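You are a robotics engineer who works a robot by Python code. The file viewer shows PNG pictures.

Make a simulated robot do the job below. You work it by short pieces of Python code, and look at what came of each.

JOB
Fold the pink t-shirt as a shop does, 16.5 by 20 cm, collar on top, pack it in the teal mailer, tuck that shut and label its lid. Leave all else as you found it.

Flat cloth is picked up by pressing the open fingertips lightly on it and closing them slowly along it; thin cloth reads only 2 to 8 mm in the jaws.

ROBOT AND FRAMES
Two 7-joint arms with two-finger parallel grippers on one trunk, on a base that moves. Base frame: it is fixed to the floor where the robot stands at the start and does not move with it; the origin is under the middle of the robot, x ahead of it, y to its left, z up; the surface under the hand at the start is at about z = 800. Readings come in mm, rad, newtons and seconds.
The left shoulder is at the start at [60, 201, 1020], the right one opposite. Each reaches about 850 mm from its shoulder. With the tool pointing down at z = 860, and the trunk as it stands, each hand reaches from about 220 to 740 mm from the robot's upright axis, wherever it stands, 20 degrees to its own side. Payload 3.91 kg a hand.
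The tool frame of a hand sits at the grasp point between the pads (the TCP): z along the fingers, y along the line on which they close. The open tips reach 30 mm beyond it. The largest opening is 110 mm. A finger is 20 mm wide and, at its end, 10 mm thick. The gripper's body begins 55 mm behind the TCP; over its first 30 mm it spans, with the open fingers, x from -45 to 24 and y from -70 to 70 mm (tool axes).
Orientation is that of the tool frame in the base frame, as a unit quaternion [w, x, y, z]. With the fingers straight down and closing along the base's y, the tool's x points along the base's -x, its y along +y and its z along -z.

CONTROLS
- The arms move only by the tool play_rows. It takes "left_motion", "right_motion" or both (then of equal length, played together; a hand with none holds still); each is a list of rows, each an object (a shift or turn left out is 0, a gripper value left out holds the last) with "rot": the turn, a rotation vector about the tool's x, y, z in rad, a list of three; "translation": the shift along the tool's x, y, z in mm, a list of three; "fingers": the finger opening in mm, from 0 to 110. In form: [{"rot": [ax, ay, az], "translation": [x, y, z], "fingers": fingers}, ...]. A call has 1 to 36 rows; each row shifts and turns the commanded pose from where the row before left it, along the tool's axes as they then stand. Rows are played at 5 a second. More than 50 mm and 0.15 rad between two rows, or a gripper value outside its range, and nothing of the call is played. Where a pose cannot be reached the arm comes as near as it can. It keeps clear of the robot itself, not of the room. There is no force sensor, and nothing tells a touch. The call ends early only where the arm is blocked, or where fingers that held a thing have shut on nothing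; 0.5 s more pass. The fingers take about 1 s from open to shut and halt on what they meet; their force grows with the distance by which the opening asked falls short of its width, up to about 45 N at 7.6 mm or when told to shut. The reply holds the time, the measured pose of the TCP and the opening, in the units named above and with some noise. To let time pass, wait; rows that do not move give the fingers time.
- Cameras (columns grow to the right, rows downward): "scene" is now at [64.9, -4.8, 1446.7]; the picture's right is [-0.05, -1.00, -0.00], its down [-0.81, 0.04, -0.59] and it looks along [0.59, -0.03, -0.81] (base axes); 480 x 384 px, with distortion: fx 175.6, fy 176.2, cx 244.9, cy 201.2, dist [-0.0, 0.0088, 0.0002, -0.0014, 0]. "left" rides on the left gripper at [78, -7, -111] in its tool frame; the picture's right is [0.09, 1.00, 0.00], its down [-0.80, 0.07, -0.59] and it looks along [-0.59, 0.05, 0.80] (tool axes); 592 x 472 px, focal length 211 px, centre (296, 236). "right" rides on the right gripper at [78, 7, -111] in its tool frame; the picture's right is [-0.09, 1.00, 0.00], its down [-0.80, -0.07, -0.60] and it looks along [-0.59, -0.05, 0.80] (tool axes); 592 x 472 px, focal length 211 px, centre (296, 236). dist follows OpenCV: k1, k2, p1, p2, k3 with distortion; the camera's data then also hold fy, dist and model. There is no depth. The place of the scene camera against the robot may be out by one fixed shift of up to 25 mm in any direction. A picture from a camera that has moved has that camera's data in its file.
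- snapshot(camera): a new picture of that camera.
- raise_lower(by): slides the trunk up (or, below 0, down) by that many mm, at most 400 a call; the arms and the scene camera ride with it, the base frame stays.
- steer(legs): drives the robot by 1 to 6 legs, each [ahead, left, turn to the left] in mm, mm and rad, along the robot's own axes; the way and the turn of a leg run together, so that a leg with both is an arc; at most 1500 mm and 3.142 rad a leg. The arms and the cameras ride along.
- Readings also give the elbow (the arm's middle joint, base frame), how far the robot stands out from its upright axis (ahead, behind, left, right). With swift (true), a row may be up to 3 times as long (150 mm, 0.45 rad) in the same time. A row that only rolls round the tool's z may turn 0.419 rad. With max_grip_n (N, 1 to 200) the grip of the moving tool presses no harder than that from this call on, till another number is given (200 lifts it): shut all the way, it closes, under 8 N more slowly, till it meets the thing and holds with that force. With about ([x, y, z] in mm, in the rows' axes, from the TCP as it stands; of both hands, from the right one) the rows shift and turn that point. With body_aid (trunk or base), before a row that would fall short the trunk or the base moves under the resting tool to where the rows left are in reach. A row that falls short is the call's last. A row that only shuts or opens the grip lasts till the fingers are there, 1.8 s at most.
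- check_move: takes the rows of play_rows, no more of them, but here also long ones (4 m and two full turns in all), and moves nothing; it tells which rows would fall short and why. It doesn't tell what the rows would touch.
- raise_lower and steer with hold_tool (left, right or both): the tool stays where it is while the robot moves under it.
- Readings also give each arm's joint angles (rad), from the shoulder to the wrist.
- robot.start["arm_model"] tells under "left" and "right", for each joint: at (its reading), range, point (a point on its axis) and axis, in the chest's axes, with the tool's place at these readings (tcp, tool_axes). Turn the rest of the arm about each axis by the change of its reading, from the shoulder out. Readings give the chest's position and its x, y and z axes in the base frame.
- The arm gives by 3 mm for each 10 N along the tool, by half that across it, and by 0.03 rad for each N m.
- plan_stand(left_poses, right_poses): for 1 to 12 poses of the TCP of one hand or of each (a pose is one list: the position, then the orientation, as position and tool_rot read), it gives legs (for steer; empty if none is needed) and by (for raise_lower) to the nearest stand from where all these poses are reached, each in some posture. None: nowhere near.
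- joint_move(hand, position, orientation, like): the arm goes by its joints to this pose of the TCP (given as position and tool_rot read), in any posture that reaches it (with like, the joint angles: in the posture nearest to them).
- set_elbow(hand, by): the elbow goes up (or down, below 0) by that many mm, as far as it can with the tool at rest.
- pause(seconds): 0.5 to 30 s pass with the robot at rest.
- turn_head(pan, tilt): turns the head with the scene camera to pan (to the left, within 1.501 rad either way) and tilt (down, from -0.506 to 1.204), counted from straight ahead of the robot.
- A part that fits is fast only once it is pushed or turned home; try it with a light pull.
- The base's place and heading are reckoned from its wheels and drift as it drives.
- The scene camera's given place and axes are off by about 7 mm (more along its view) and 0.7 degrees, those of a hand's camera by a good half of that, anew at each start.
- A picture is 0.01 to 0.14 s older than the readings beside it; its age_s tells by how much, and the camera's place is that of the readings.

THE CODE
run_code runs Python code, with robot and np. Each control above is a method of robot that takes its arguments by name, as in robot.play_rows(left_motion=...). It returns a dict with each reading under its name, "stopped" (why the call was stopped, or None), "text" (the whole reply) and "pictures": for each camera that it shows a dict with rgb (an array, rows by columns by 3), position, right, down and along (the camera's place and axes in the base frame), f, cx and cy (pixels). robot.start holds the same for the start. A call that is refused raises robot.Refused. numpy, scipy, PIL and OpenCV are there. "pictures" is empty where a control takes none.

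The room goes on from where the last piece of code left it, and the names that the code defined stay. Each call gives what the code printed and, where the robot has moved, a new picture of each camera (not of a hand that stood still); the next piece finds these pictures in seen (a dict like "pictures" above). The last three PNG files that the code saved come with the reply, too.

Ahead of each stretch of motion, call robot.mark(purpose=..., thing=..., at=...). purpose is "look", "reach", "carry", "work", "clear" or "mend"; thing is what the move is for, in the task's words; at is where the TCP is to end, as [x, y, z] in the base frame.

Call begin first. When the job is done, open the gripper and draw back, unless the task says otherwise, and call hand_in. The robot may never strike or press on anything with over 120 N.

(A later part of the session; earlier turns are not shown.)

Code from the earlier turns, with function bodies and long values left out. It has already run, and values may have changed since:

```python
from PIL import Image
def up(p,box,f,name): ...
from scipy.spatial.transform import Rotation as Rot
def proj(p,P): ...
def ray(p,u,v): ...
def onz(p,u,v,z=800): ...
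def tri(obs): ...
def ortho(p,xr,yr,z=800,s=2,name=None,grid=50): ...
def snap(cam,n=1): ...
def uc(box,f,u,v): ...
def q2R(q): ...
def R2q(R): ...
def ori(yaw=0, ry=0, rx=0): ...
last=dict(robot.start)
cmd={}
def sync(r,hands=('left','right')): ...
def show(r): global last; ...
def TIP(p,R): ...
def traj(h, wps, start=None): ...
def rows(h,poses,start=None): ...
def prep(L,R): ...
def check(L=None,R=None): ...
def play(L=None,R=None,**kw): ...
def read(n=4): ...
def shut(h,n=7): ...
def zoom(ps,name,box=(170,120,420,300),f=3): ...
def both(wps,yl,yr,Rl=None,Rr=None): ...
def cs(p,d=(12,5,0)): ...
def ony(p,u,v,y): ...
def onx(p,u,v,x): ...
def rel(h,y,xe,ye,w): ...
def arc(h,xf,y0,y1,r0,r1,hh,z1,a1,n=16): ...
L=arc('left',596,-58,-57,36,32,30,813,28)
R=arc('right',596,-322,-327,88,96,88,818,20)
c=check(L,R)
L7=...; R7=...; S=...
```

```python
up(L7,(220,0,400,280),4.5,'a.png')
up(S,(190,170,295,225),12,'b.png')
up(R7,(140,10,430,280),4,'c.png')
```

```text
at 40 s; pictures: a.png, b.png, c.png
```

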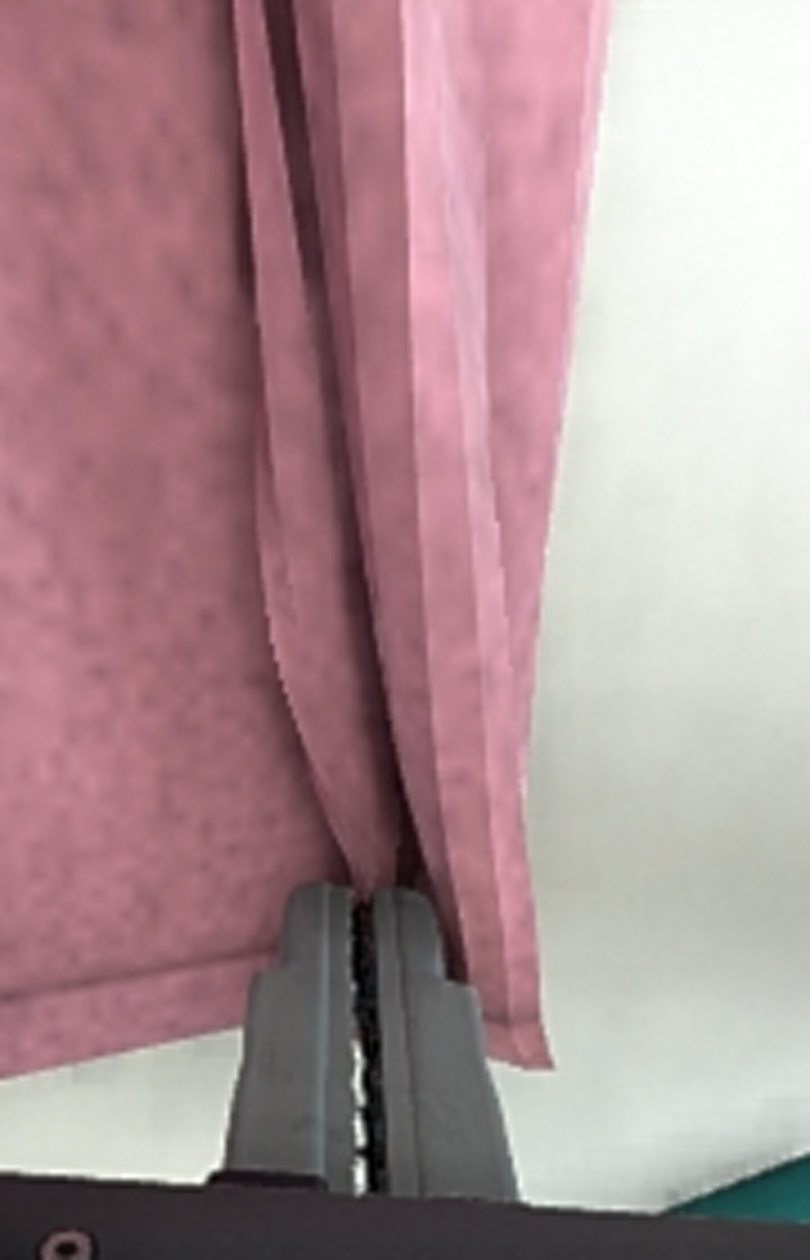

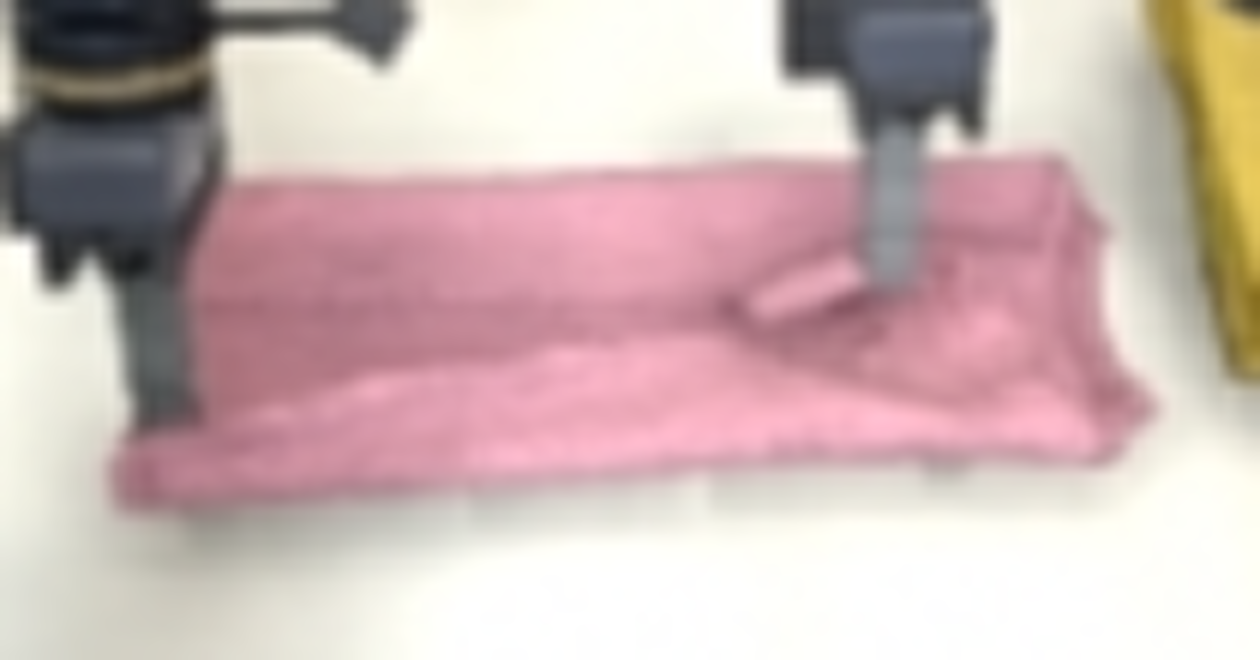

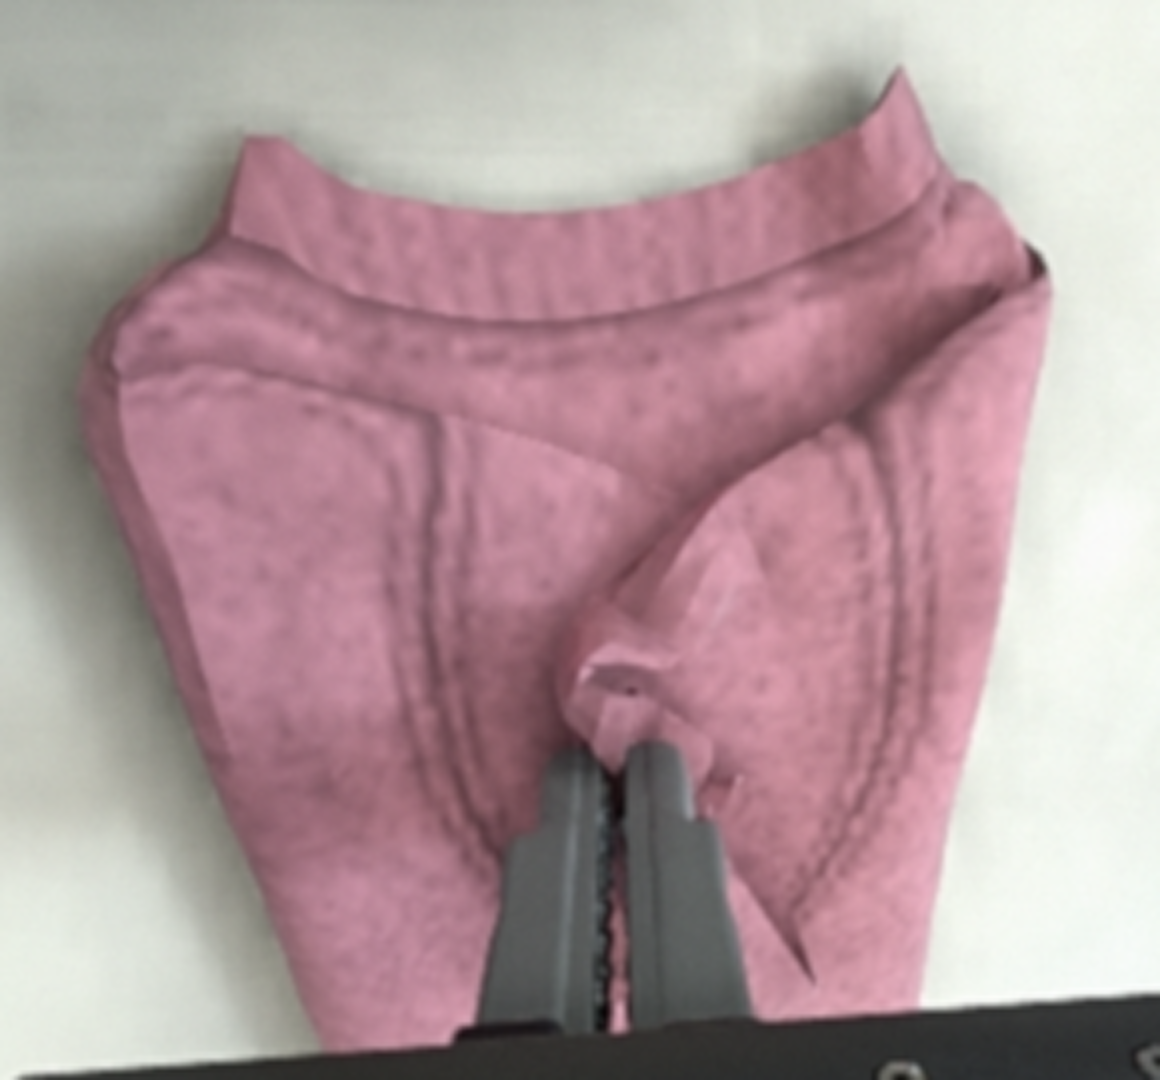

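```python
L=traj('left',[(6,TIP([660,-57,812],ori(90,32)),ori(90,32),None)])
R=traj('right',[(6,TIP([671,-327,815],ori(90,28)),ori(90,28),None)])
c=check(L,R)
def look(zz=806,xr=(500,820)):
    global S,LL,RR_
    S=snap('scene',4); ortho(cs(S),(450,850),(-500,50),s=2.2,name='a.png',z=zz)
    LL=snap('left',3);RR_=snap('right',3)
    a=ortho(LL,xr,(-200,20),s=3,z=zz,grid=20);b=ortho(RR_,xr,(-450,-200),s=3,z=zz,grid=20)
    Image.fromarray(np.hstack([a,b])).save('b.png')
if 'every row' in c['text']:
    robot.mark(purpose='work',thing='pink t-shirt',at=list(L[-1][0]))
    play(L,R); look()
```

```text
left 6 rows; max step 5.6 0.012
right 6 rows; max step 3.0 0.023
every row is in reach
t 46.6 stopped None base [106.6, -209.2, -0.002] chest z 1020.6
  left [674.8 -56.5 837.6] err [-1.1  0.5  0.2] [-0.    -0.     0.001] w 2.0 elb [489.0, -35.0, 1123.0] q [-0.171, 1.307, -0.354, 0.663, 0.033, 1.768, 1.639]
  right [ 683.7 -327.1  842.9] err [-1.4 -0.1  1.4] [ 0.003 -0.003  0.002] w 2.7 elb [493.0, -429.0, 1110.0] q [-0.054, 1.307, 0.272, 0.658, -0.475, 1.756, -1.232]
   ["left joints allow a turn about the tool's z of: [4.887, -1.396]", "right joints allow a turn about the tool's z of: [4.538, -1.92]"]
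at 47 s; pictures: scene, right, left, a.png, b.png
```

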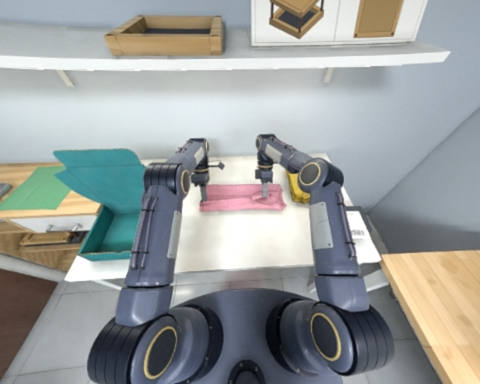

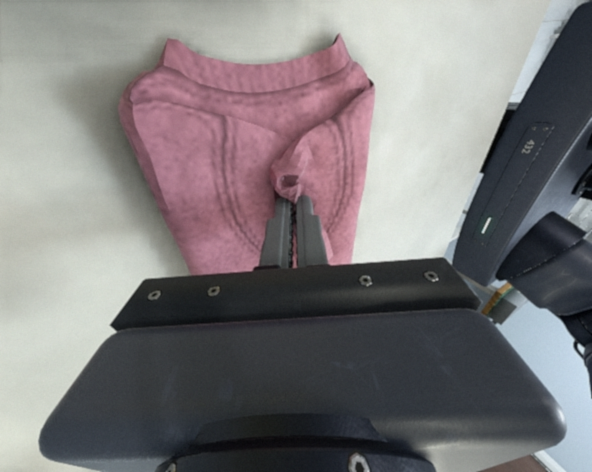

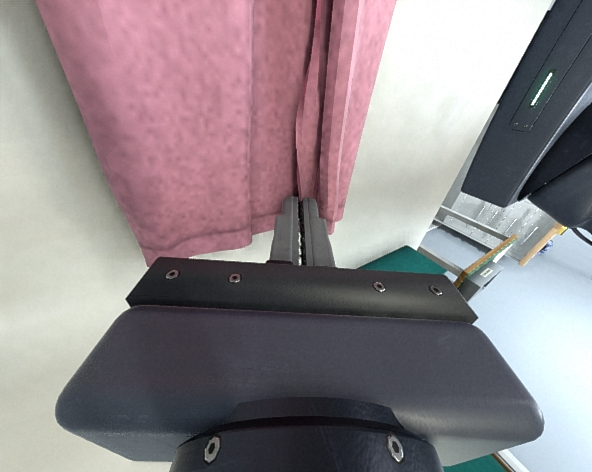

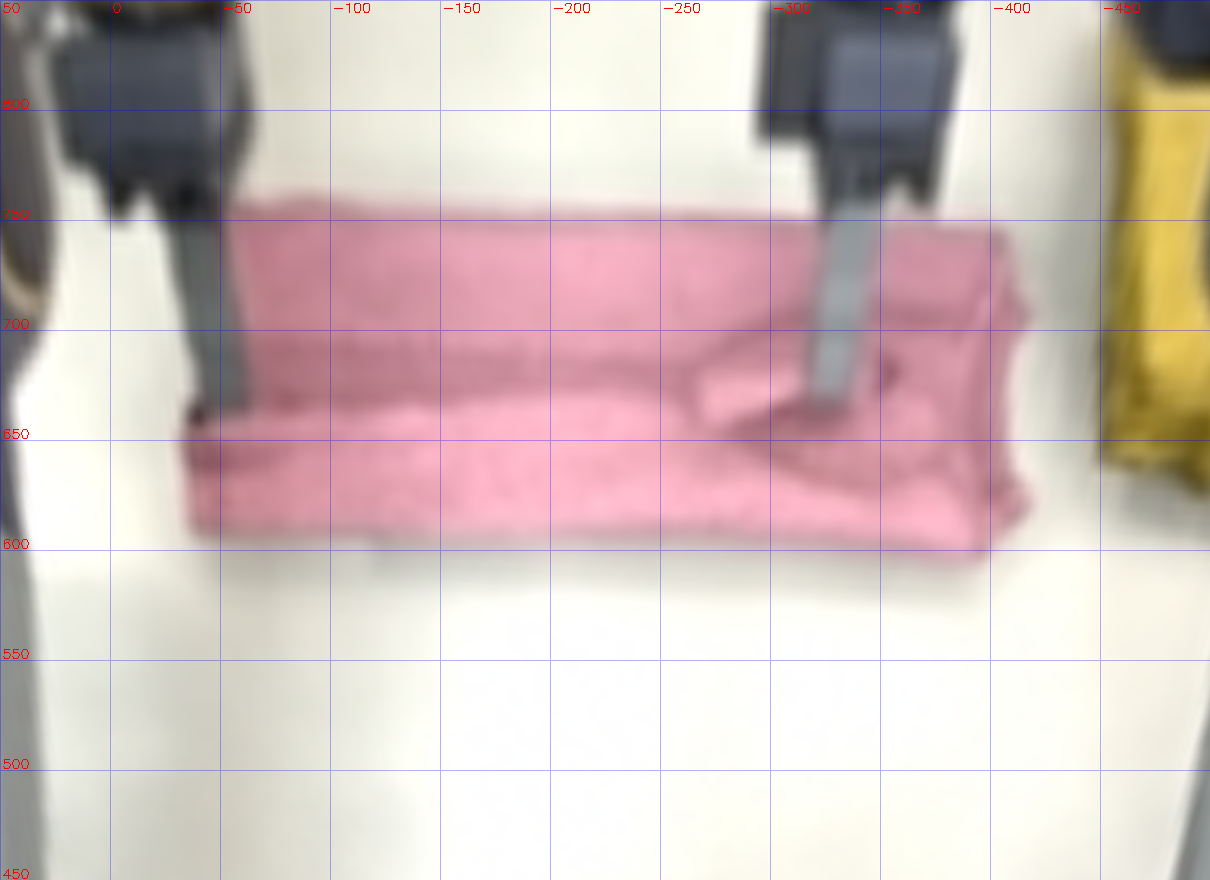

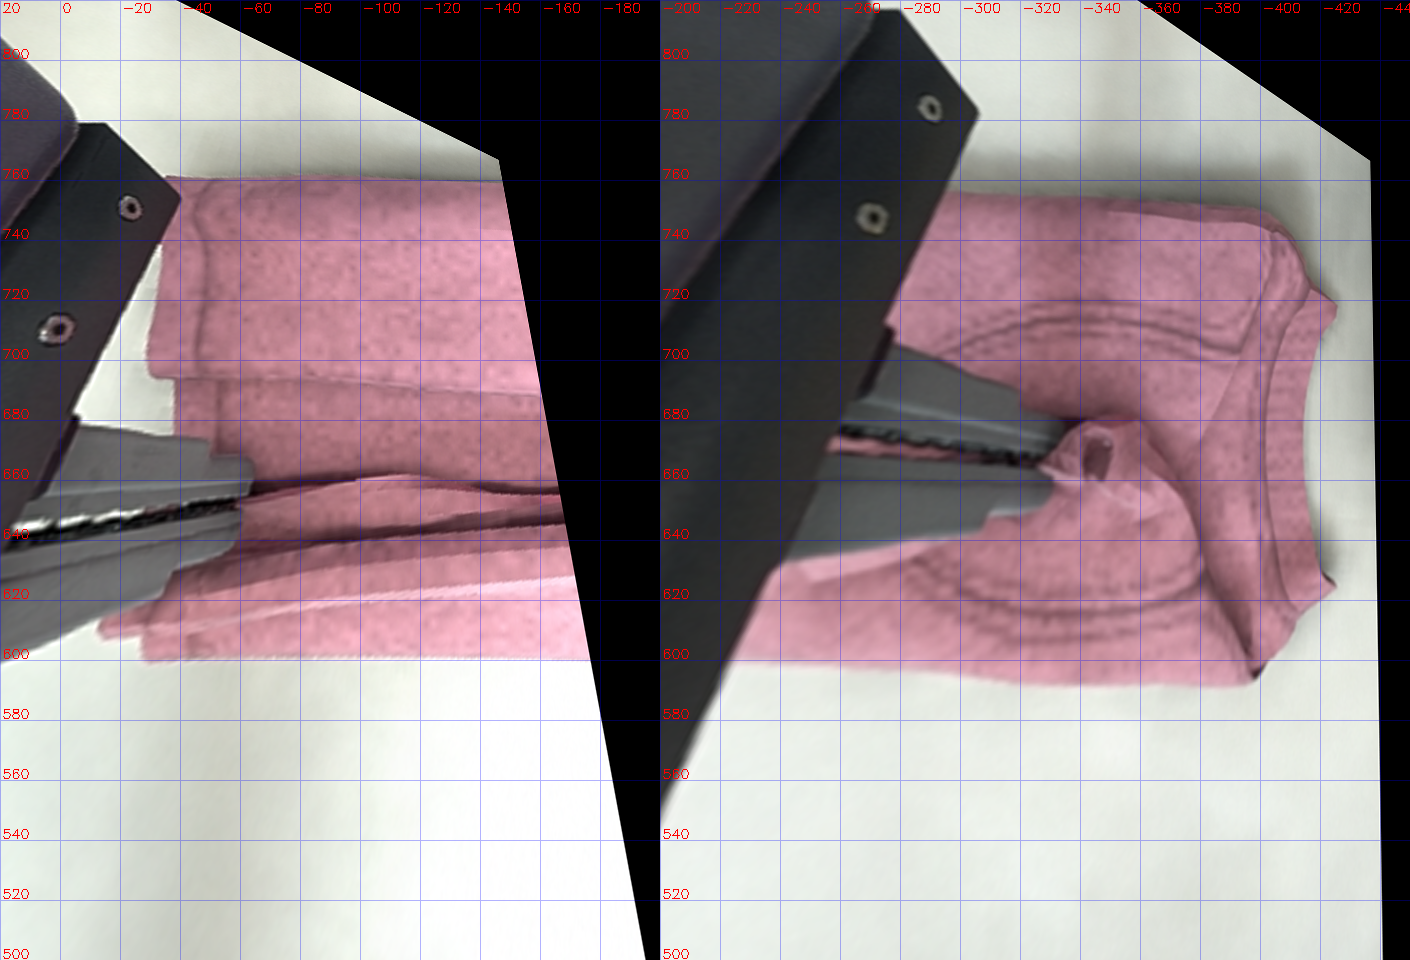

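```python
L=traj('left',[(4,TIP([648,-57,826],ori(90,30)),ori(90,30),None),(3,TIP([648,-57,814],ori(90,32)),ori(90,32),None)])
R=traj('right',[(4,TIP([650,-327,840],ori(90,26)),ori(90,26),None),(3,TIP([650,-327,820],ori(90,28)),ori(90,28),None)])
robot.mark(purpose='work',thing='pink t-shirt',at=list(L[-1][0]))
play(L,R); look()
```

```text
t 48.6 stopped None base [106.6, -209.2, -0.002] chest z 1020.7
  left [663.5 -56.6 839.5] err [-0.4  0.4  0.1] [-0.004 -0.    -0.   ] w 2.0 elb [484.0, -35.0, 1138.0] q [-0.188, 1.264, -0.356, 0.757, 0.031, 1.724, 1.641]
  right [ 663.1 -327.3  846.9] err [-1.  -0.3  0.4] [-0.003 -0.003  0.002] w 2.7 elb [485.0, -443.0, 1132.0] q [-0.04, 1.229, 0.276, 0.82, -0.459, 1.689, -1.189]
   ["left joints allow a turn about the tool's z of: [4.887, -1.571]", "right joints allow a turn about the tool's z of: [4.538, -1.92]"]
at 49 s; pictures: scene, right, left, a.png, b.png
```

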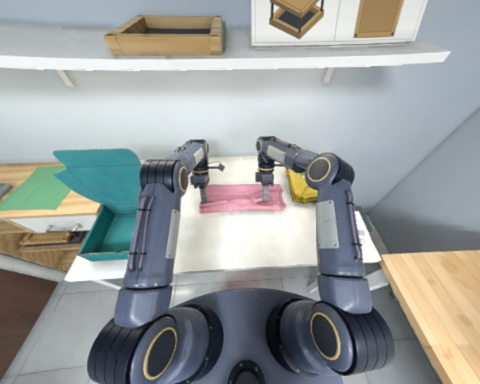

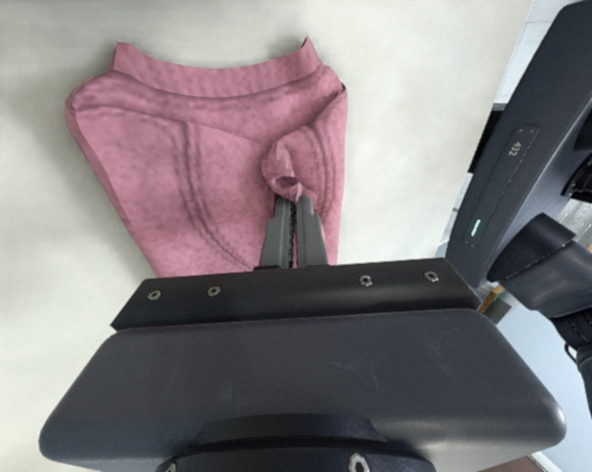

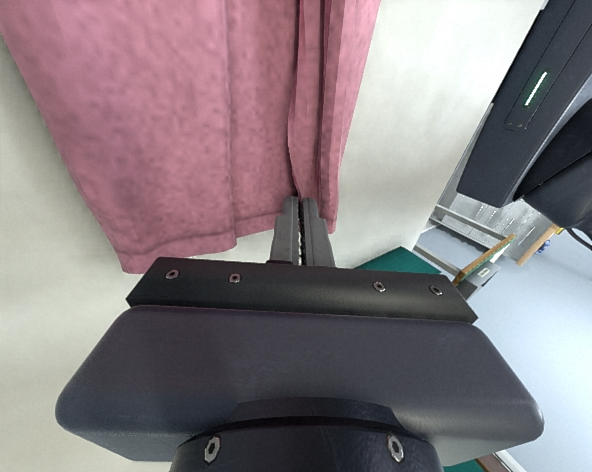

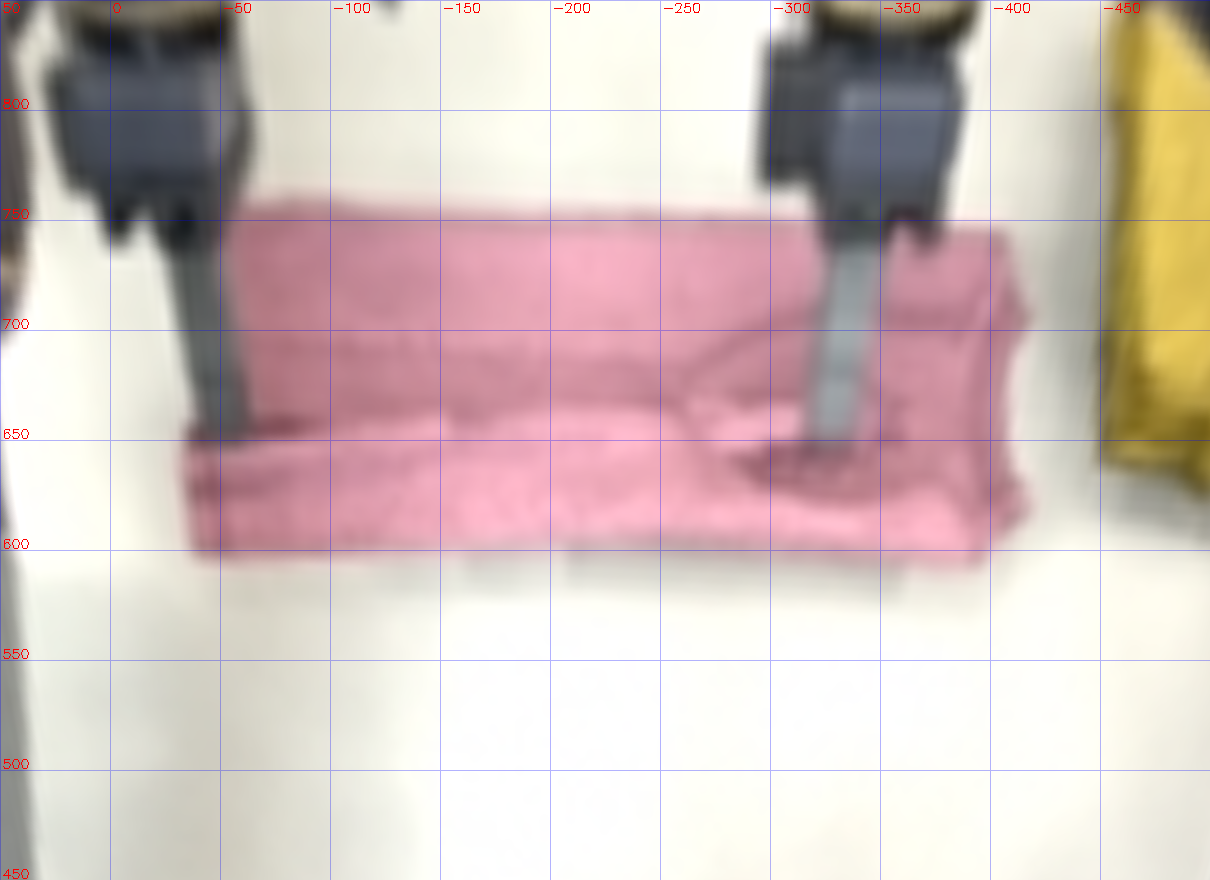

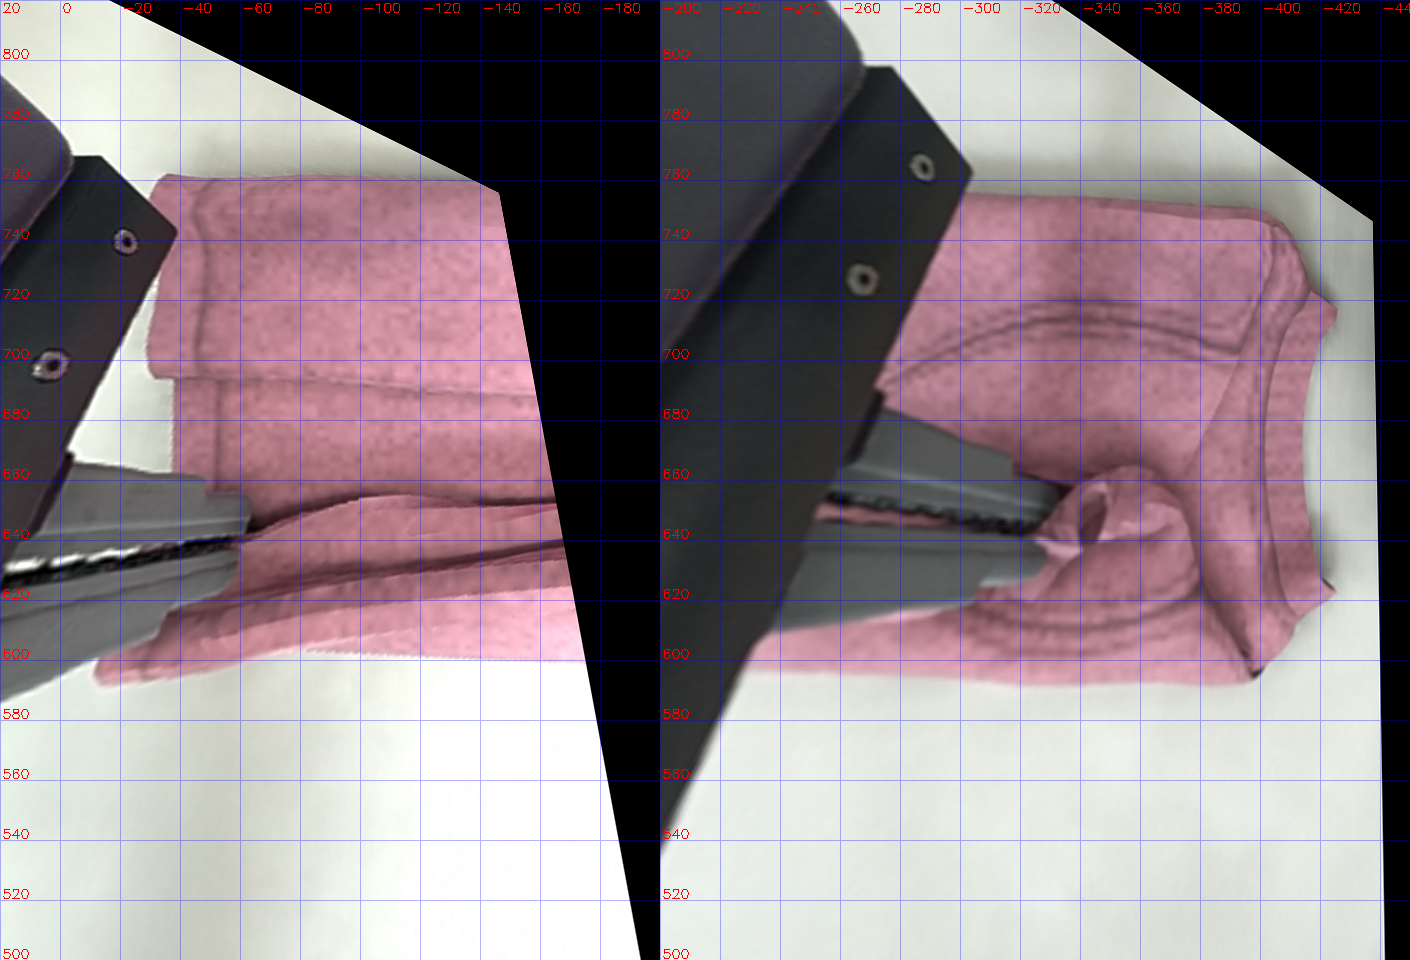

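```python
L=traj('left',[(3,TIP([655,-57,815],ori(90,32)),None,0),(2,TIP([658,-57,818],ori(90,30)),ori(90,30),18),(3,TIP([684,-57,824],ori(90,24)),ori(90,24),18),(5,[695,-62,915],ori(90,5),24)])
R=traj('right',[(3,TIP([676,-327,821],ori(90,26)),ori(90,26),0),(2,TIP([680,-327,823],ori(90,24)),ori(90,24),18),(3,TIP([718,-327,828],ori(90,16)),ori(90,16),18),(5,[715,-327,925],ori(90,0),24)])
c=check(L,R)
if 'every row' in c['text']:
    robot.mark(purpose='clear',thing='pink t-shirt',at=list(L[-1][0]))
    play(L,R); look()
```

```text
left 13 rows; max step 18.3 0.066
right 13 rows; max step 20.6 0.056
every row is in reach
t 51.9 stopped None base [106.6, -209.2, -0.002] chest z 1021.0
  left [694.4 -61.8 915.5] err [-0.6  0.2  0.5] [-0.003  0.003  0.002] w 24.1 elb [423.0, -30.0, 1241.0] q [-0.344, 0.935, -0.4, 1.101, -0.017, 1.265, 1.67]
  right [ 712.9 -327.2  925.7] err [-2.1 -0.2  0.7] [-0.001 -0.004  0.003] w 24.8 elb [441.0, -464.0, 1213.0] q [-0.077, 0.949, 0.295, 1.059, -0.597, 1.306, -1.101]
   ["left joints allow a turn about the tool's z of: [5.061, -1.745]", "right joints allow a turn about the tool's z of: [4.712, -2.094]"]
at 52 s; pictures: scene, right, left, a.png, b.png
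```

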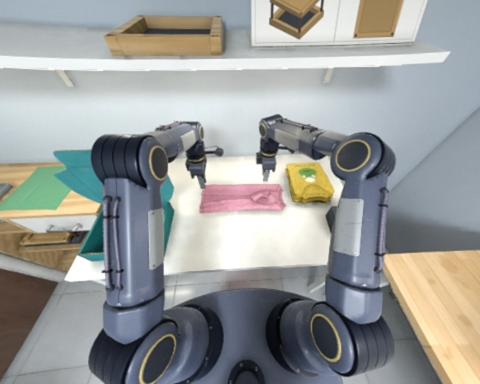

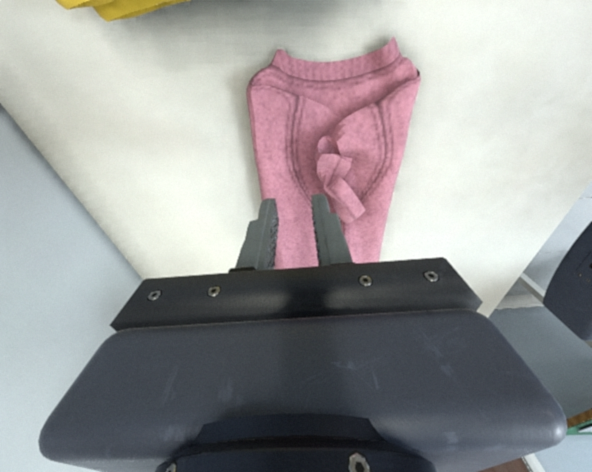

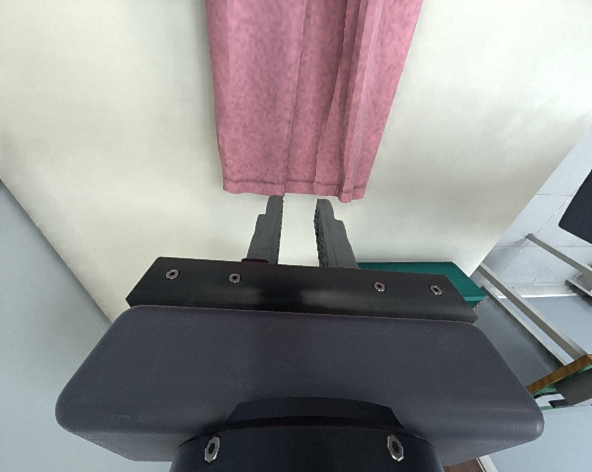

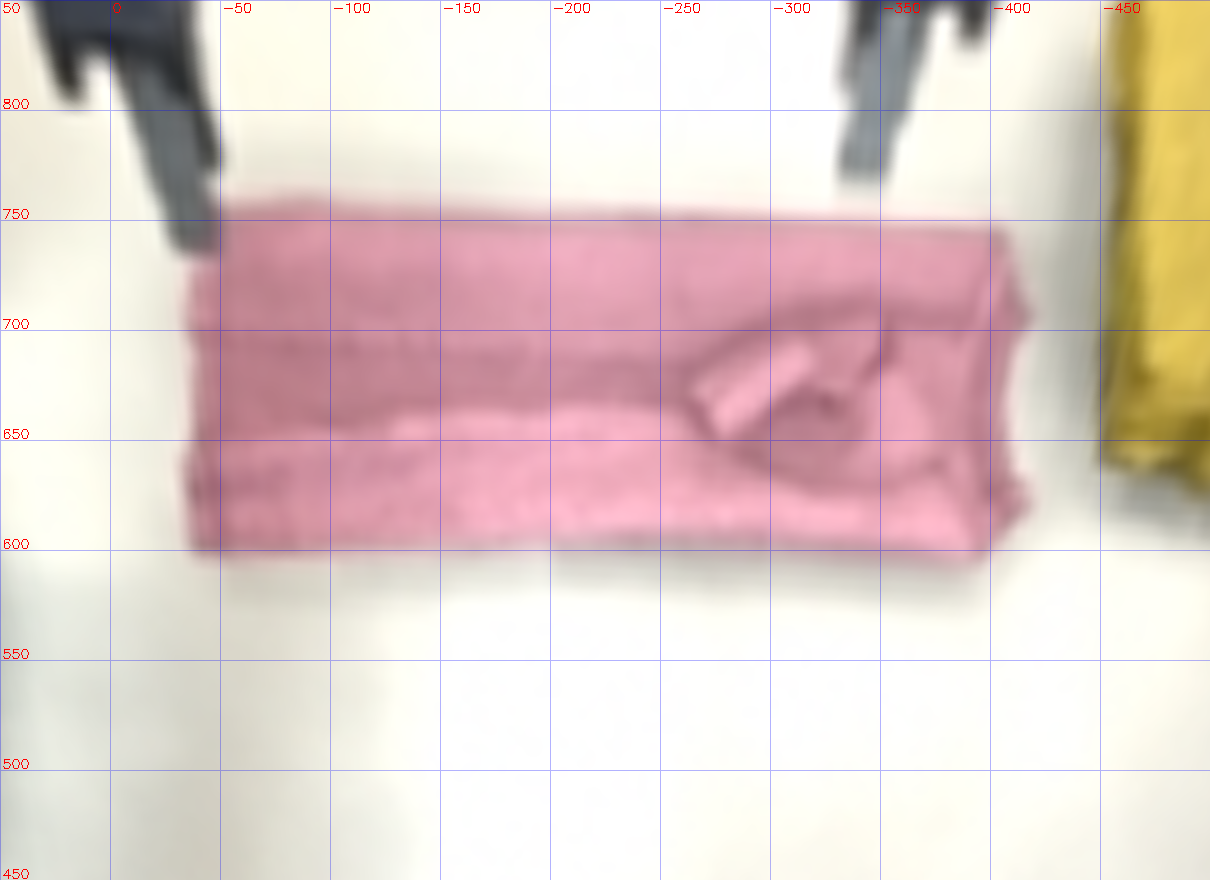

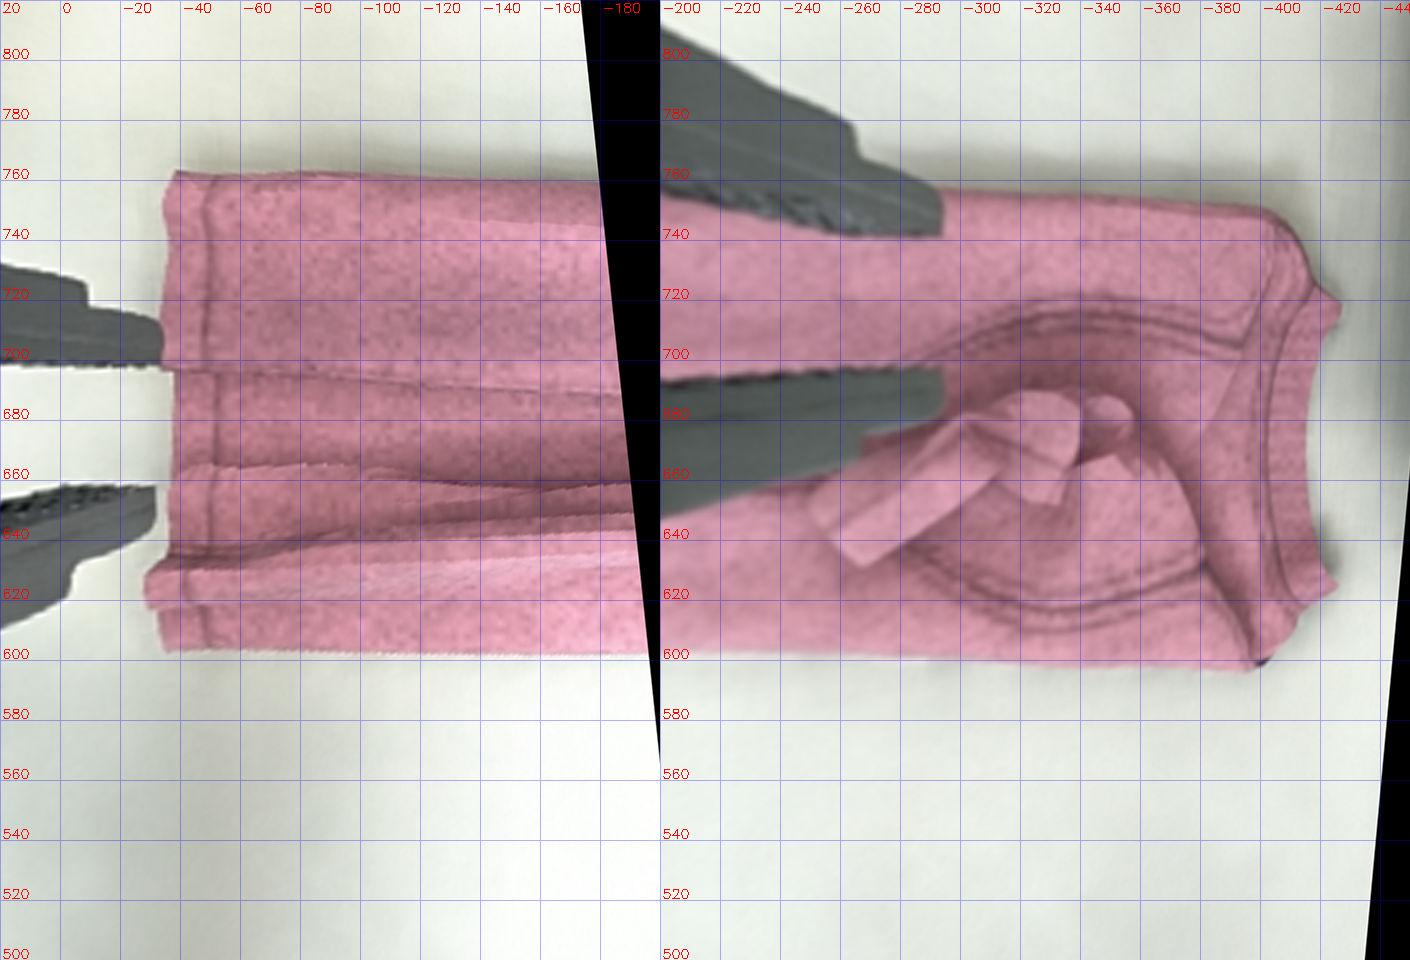

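```python
R8=snap('right',6);L8=snap('left',4);S8=snap('scene',8)
up(R8,(235,25,435,280),5,'a.png')
up(S8,(195,175,295,220),14,'b.png')
up(L8,(190,0,430,220),4.5,'c.png')
```

```text
at 52 s; pictures: a.png, b.png, c.png
```

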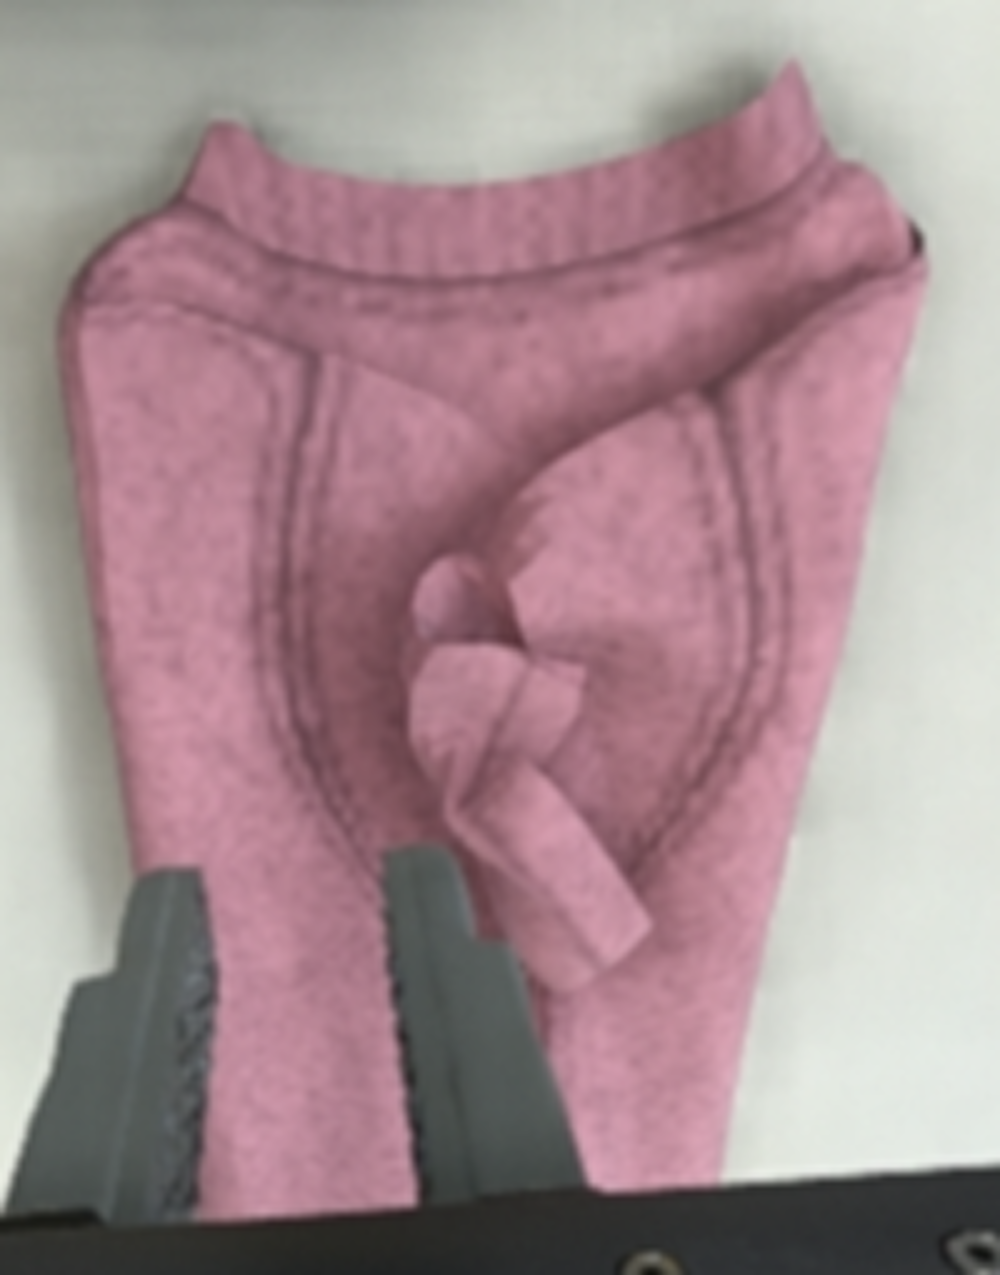

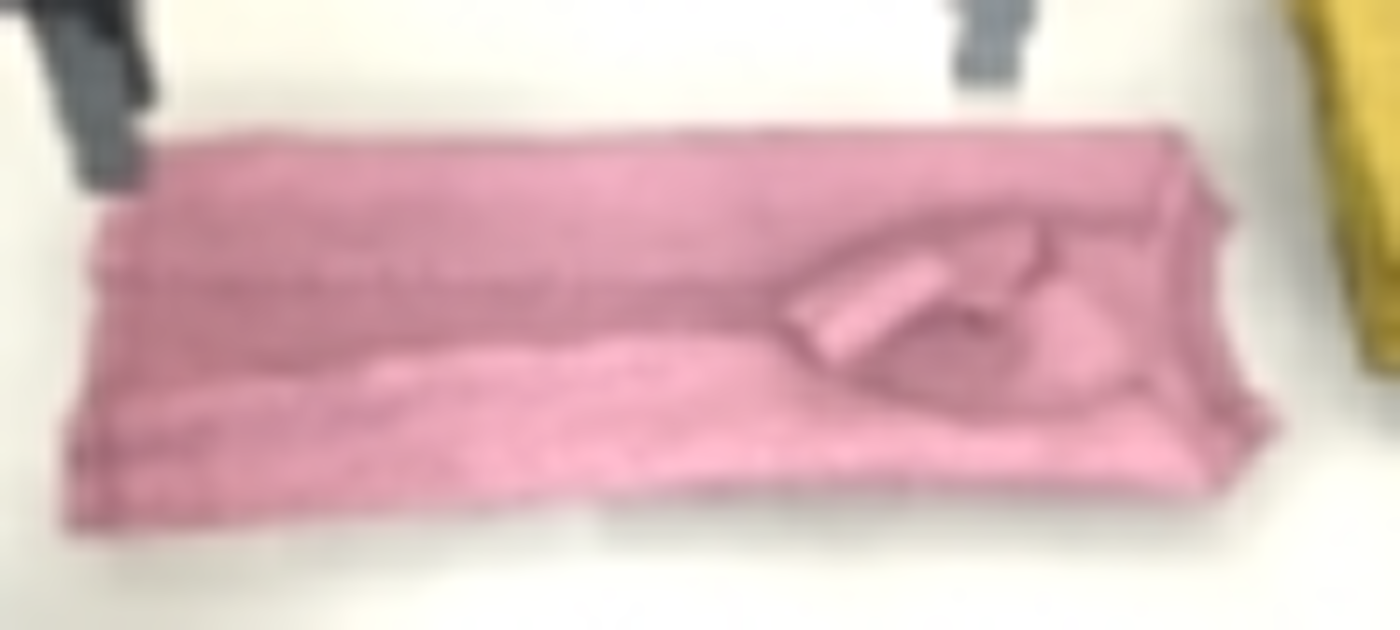

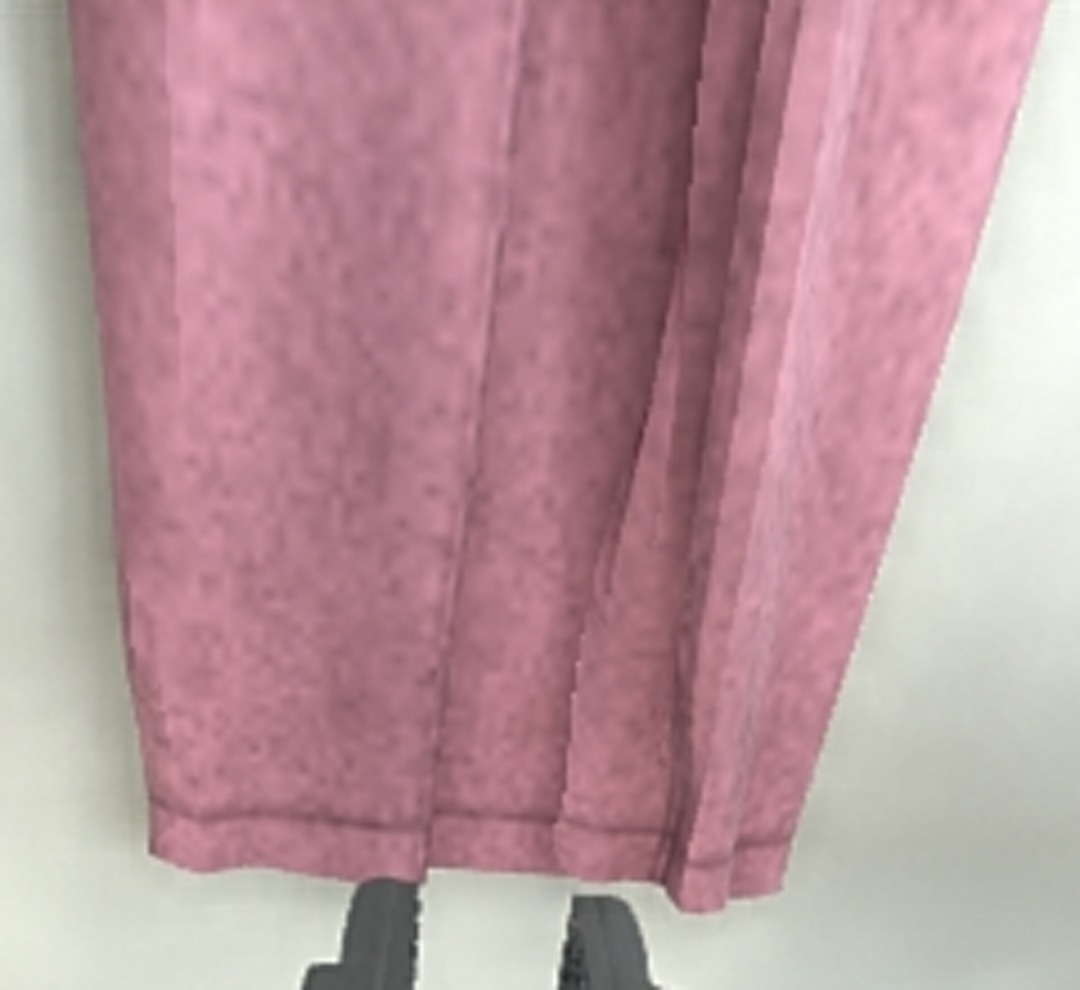

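```python
for nm,a,c in [('cuff corner',(652,922),(838,365)),('cuff end',(545,990),(790,315)),('kink',(450,805),(940,250)),('tip',(585,680),(985,318)),('roll',(430,560),(1045,228)),('collar near',(795,60),(1280,425)),('collar far',(220,122),(1235,215)),('shoulder near',(925,260),(1220,495))]:
    X,e=tri([(R8,*uc((235,25),5,*a)),(cs(S8),*uc((195,175),14,*c))]); print(nm,X.round(1),e)
for nm,a,c in [('hem roll',(700,912),(68,440)),('hem near',(782,890),(68,532))]:
    X,e=tri([(L8,*uc((190,0),4.5,*a)),(cs(S8),*uc((195,175),14,*c))]); print(nm,X.round(1),e)
```

```text
cuff corner [ 637.2 -278.5  824. ] [array([-0.3,  0.5]), array([0.1, 0.1])]
cuff end [ 659.8 -263.4  823.2] [array([ 0.6, -1. ]), array([-0.3, -0.2])]
kink [ 682.3 -313.7  824.9] [array([ 0.6, -1.2]), array([-0.3, -0.2])]
tip [ 656.  -330.5  818.1] [array([-1.7,  3.5]), array([0.7, 0.4])]
roll [ 688.2 -355.4  821.9] [array([-2.3,  5.9]), array([1.1, 0.5])]
collar near [ 623.5 -423.2  800.8] [array([-1.8,  5.3]), array([0.7, 0. ])]
collar far [ 718.8 -426.3  790.1] [array([-0.4,  3.2]), array([0.4, 0.1])]
shoulder near [ 596.4 -396.4  803.6] [array([-0.8,  1.6]), array([0.3, 0. ])]
hem roll [627.2 -35.6 816.4] [array([ 0.5, -1.8]), array([-0.5, -0.2])]
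hem near [601.2 -36.1 803.8] [array([ 0.4, -1.3]), array([-0.4, -0.1])]
at 52 s; pictures: none, as the robot has not moved
```

```python
RL=ori(0,-35);RRt=ori(180,-12)
L=traj('left',[(6,TIP([640,-64,880],ori(45,-15)),ori(45,-15),36),(7,TIP([636,-62,835],RL),RL,36),(2,TIP([636,-62,830],RL),None,36)])
R=traj('right',[(6,TIP([735,-230,890],ori(135,-5)),ori(135,-5),36),(7,TIP([733,-75,845],RRt),RRt,36),(2,TIP([733,-62,828],RRt),None,36)])
c=check(L,R)
# the whole fold as a rough path
L2=L[2::3]+[[TIP(p,RL),RL,36] for p in([636,-100,910],[636,-210,950],[636,-310,910],[636,-360,830])]
R2=R[2::3]+[[TIP(p,RRt),RRt,36] for p in([733,-100,910],[733,-210,950],[733,-310,910],[733,-360,830])]
c=check(L2,R2)
```

```text
left 15 rows; max step 14.2 0.143
right 15 rows; max step 27.3 0.132
every row is in reach
left 9 rows; max step 117.0 0.428
right 9 rows; max step 117.0 0.395
every row is in reach
at 52 s; pictures: scene
```

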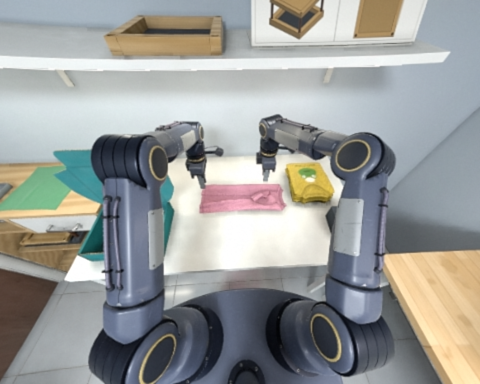

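```python
AM=robot.start['arm_model']
def chest(r=None):
    r=r or last
    return np.array(r['chest position'],float),np.array(r['chest axes'],float).T
def fk(h,q,ch=None):
    m=AM[h]; R=np.eye(3); t=np.zeros(3); pts=[];axs=[]
    for i in range(7):
        p=np.array(m['point'][i]);a=np.array(m['axis'][i]); pts.append(R@p+t);axs.append(R@a)
        Ri=Rot.from_rotvec(a/np.linalg.norm(a)*(q[i]-m['at'][i])).as_matrix()
        t=R@(p-Ri@p)+t; R=R@Ri
    c,C=ch or chest()
    return np.array([C@p+c for p in pts]),np.array([C@a for a in axs]),C@(R@np.array(m['tcp'])+t)+c,C@R@np.array(m['tool_axes']).T
def ik(h,p,R,q0,ch=None):
    q=np.array(q0,float); rg=np.array(AM[h]['range'])
    for it in range(60):
        pts,axs,t,M=fk(h,q,ch)
        e=np.r_[(p-t)/300,(R*Rot.from_matrix(M).inv()).as_rotvec()]
        if np.linalg.norm(e)<1e-3: break
        J=np.array([np.r_[np.cross(axs[i],t-pts[i])/300,axs[i]] for i in range(7)]).T
        dq=J.T@np.linalg.solve(J@J.T+1e-3*np.eye(6),e); dq*=min(1,.2/np.abs(dq).max())
        q=np.clip(q+dq,rg[:,0],rg[:,1])
    return q,np.linalg.norm(e)
def spheres(h,q,w=30,ch=None):
    pts,axs,t,M=fk(h,q,ch); S=[]
    for a,b,r0,r1,n in[(pts[1],pts[3],62,62,'upper'),(pts[3],pts[5],60,48,'fore')]:
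        for u in np.linspace(0,1,8): S.append((a+(b-a)*u,r0+(r1-r0)*u,n))
    for z in(-170,-140,-115): S.append((t+M@[0,0,z],45,'wrist'))
    for y in(-52,-26,0,26,52):
        for x in(-27,6): S.append((t+M@[x,y,-73],18,'body'))
    S.append((t+M@[84,0,-119],22,'cam'));S.append((t+M@[55,0,-130],12,'cam'))
    for z in(-45,-25,-5,20):
        for sg in(-1,1): S.append((t+M@[0,sg*(w/2+6),z],10,'finger'))
    return S
def gap(A,B):
    pa=np.array([a[0] for a in A]);pb=np.array([b[0] for b in B])
    D=np.linalg.norm(pa[:,None]-pb[None],axis=2)-np.array([a[1] for a in A])[:,None]-np.array([b[1] for b in B])[None]
    i,j=np.unravel_index(D.argmin(),D.shape); return round(D[i,j]),A[i][2],B[j][2]
def sim(L,R,every=1):
    PP,n=prep(L or [cmd['left']],R or [cmd['right']]); q={h:last[h+'_joint angles'] for h in PP}
    for i in range(n):
        e={}
        for h in PP: q[h],e[h]=ik(h,PP[h][i][0],PP[h][i][1],q[h])
        if i%every==0 or i==n-1:
            print(i,gap(spheres('left',q['left'],PP['left'][i][2]),spheres('right',q['right'],PP['right'][i][2])),'err',round(e['left'],3),round(e['right'],3),'elb',fk('left',q['left'])[0][3].round(),fk('right',q['right'])[0][3].round(),'q5-7',q['left'][4:].round(1),q['right'][4:].round(1))
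for h in('left','right'): print(fk(h,last[h+'_joint angles'])[2].round(1),last[h+'_position'])
sim(L2,R2)
```

```text
[693.2 -61.6 917.1] [694.4, -61.8, 915.5]
[ 711.5 -326.6  926.8] [712.9, -327.2, 925.7]
0 (105, 'cam', 'body') err 0.0 0.0 elb [ 379.  -19. 1285.] [ 457. -438. 1195.] q5-7 [-0.2  0.9  1.4] [-0.7  1.3 -1.4]
1 (83, 'body', 'body') err 0.0 0.0 elb [ 349.    3. 1307.] [ 466. -410. 1181.] q5-7 [-0.3  0.6  1.2] [-0.8  1.3 -1.7]
2 (36, 'body', 'body') err 0.0 0.001 elb [ 342.  -13. 1311.] [ 472. -360. 1160.] q5-7 [-0.6  0.4  1.1] [-0.8  1.3 -1.9]
3 (40, 'body', 'body') err 0.001 0.0 elb [ 345.  -73. 1303.] [ 470. -306. 1127.] q5-7 [-0.8 -0.   1.1] [-0.9  1.3 -2.2]
4 (40, 'fore', 'fore') err 0.0 0.0 elb [ 348. -112. 1290.] [ 468. -283. 1103.] q5-7 [-0.8 -0.2  1.1] [-0.9  1.3 -2.3]
5 (35, 'fore', 'fore') err 0.0 0.0 elb [ 299.  -39. 1332.] [ 463. -319. 1156.] q5-7 [-0.9  0.2  1.1] [-0.9  1.4 -2.3]
6 (29, 'fore', 'fore') err 0.0 0.0 elb [ 291.  -76. 1330.] [ 450. -414. 1208.] q5-7 [-0.7  0.5  1.1] [-0.9  1.3 -2.4]
7 (27, 'fore', 'fore') err 0.0 0.0 elb [ 308. -156. 1293.] [ 437. -486. 1214.] q5-7 [-0.7  0.5  1.3] [-0.9  1.2 -2.5]
8 (38, 'fore', 'fore') err 0.0 0.001 elb [ 323. -221. 1238.] [ 445. -515. 1188.] q5-7 [-0.7  0.5  1.4] [-0.9  1.  -2.5]
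at 52 s; pictures: none, as the robot has not moved
```

```python
RL=ori(0,-31);RRt=ori(180,-11)
L=traj('left',[(6,TIP([640,-64,880],ori(45,-14)),ori(45,-14),36),(7,TIP([636,-62,835],RL),RL,36),(2,TIP([636,-62,830],RL),None,36)])
R=traj('right',[(6,TIP([735,-230,890],ori(135,-5)),ori(135,-5),36),(7,TIP([733,-75,845],RRt),RRt,36),(2,TIP([733,-62,828],RRt),None,36)])
sim(L,R,4)
robot.mark(purpose='reach',thing='hem of the pink t-shirt',at=list(TIP([636,-62,805],RL)))
play(L,R)
LL=snap('left',3);RR_=snap('right',3)
a=ortho(LL,(560,800),(-200,20),s=3,z=806,grid=20);b=ortho(RR_,(560,800),(-200,20),s=3,z=806,grid=20)
Image.fromarray(np.hstack([a,b])).save('b.png')
```

```text
0 (103, 'cam', 'wrist') err 0.0 0.0 elb [ 410.  -28. 1257.] [ 449. -454. 1205.] q5-7 [-0.1  1.2  1.6] [-0.6  1.3 -1.2]
4 (94, 'body', 'body') err 0.0 0.0 elb [ 358.   -4. 1301.] [ 463. -419. 1186.] q5-7 [-0.3  0.7  1.2] [-0.7  1.3 -1.6]
8 (33, 'body', 'body') err 0.0 0.0 elb [ 346.   -5. 1309.] [ 472. -359. 1159.] q5-7 [-0.5  0.4  1. ] [-0.8  1.3 -2. ]
12 (43, 'fore', 'fore') err 0.0 0.0 elb [ 351.  -57. 1302.] [ 469. -294. 1116.] q5-7 [-0.8  0.   1. ] [-0.9  1.3 -2.3]
14 (29, 'fore', 'fore') err 0.0 0.001 elb [ 354.  -62. 1299.] [ 468. -279. 1099.] q5-7 [-0.8 -0.   1. ] [-0.9  1.3 -2.3]
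t 56.0 stopped None base [106.6, -209.2, -0.002] chest z 1021.0
  left [620.1 -61.4 856. ] err [-0.4  0.6  0.3] [-0.005  0.003 -0.005] w 36.0 elb [351.0, -63.0, 1300.0] q [-0.661, 0.761, -0.654, 2.011, -0.791, 0.003, 0.96]
  right [726.9 -62.5 858.6] err [-0.4 -0.5  1.2] [-0.002  0.004  0.004] w 36.9 elb [465.0, -280.0, 1106.0] q [-0.483, 1.473, 0.429, 0.527, -0.874, 1.292, -2.327]
   ["left joints allow a turn about the tool's z of: [5.934, -5.585]", "right joints allow a turn about the tool's z of: [5.411, -0.698]"]
at 56 s; pictures: scene, right, left, b.png
```

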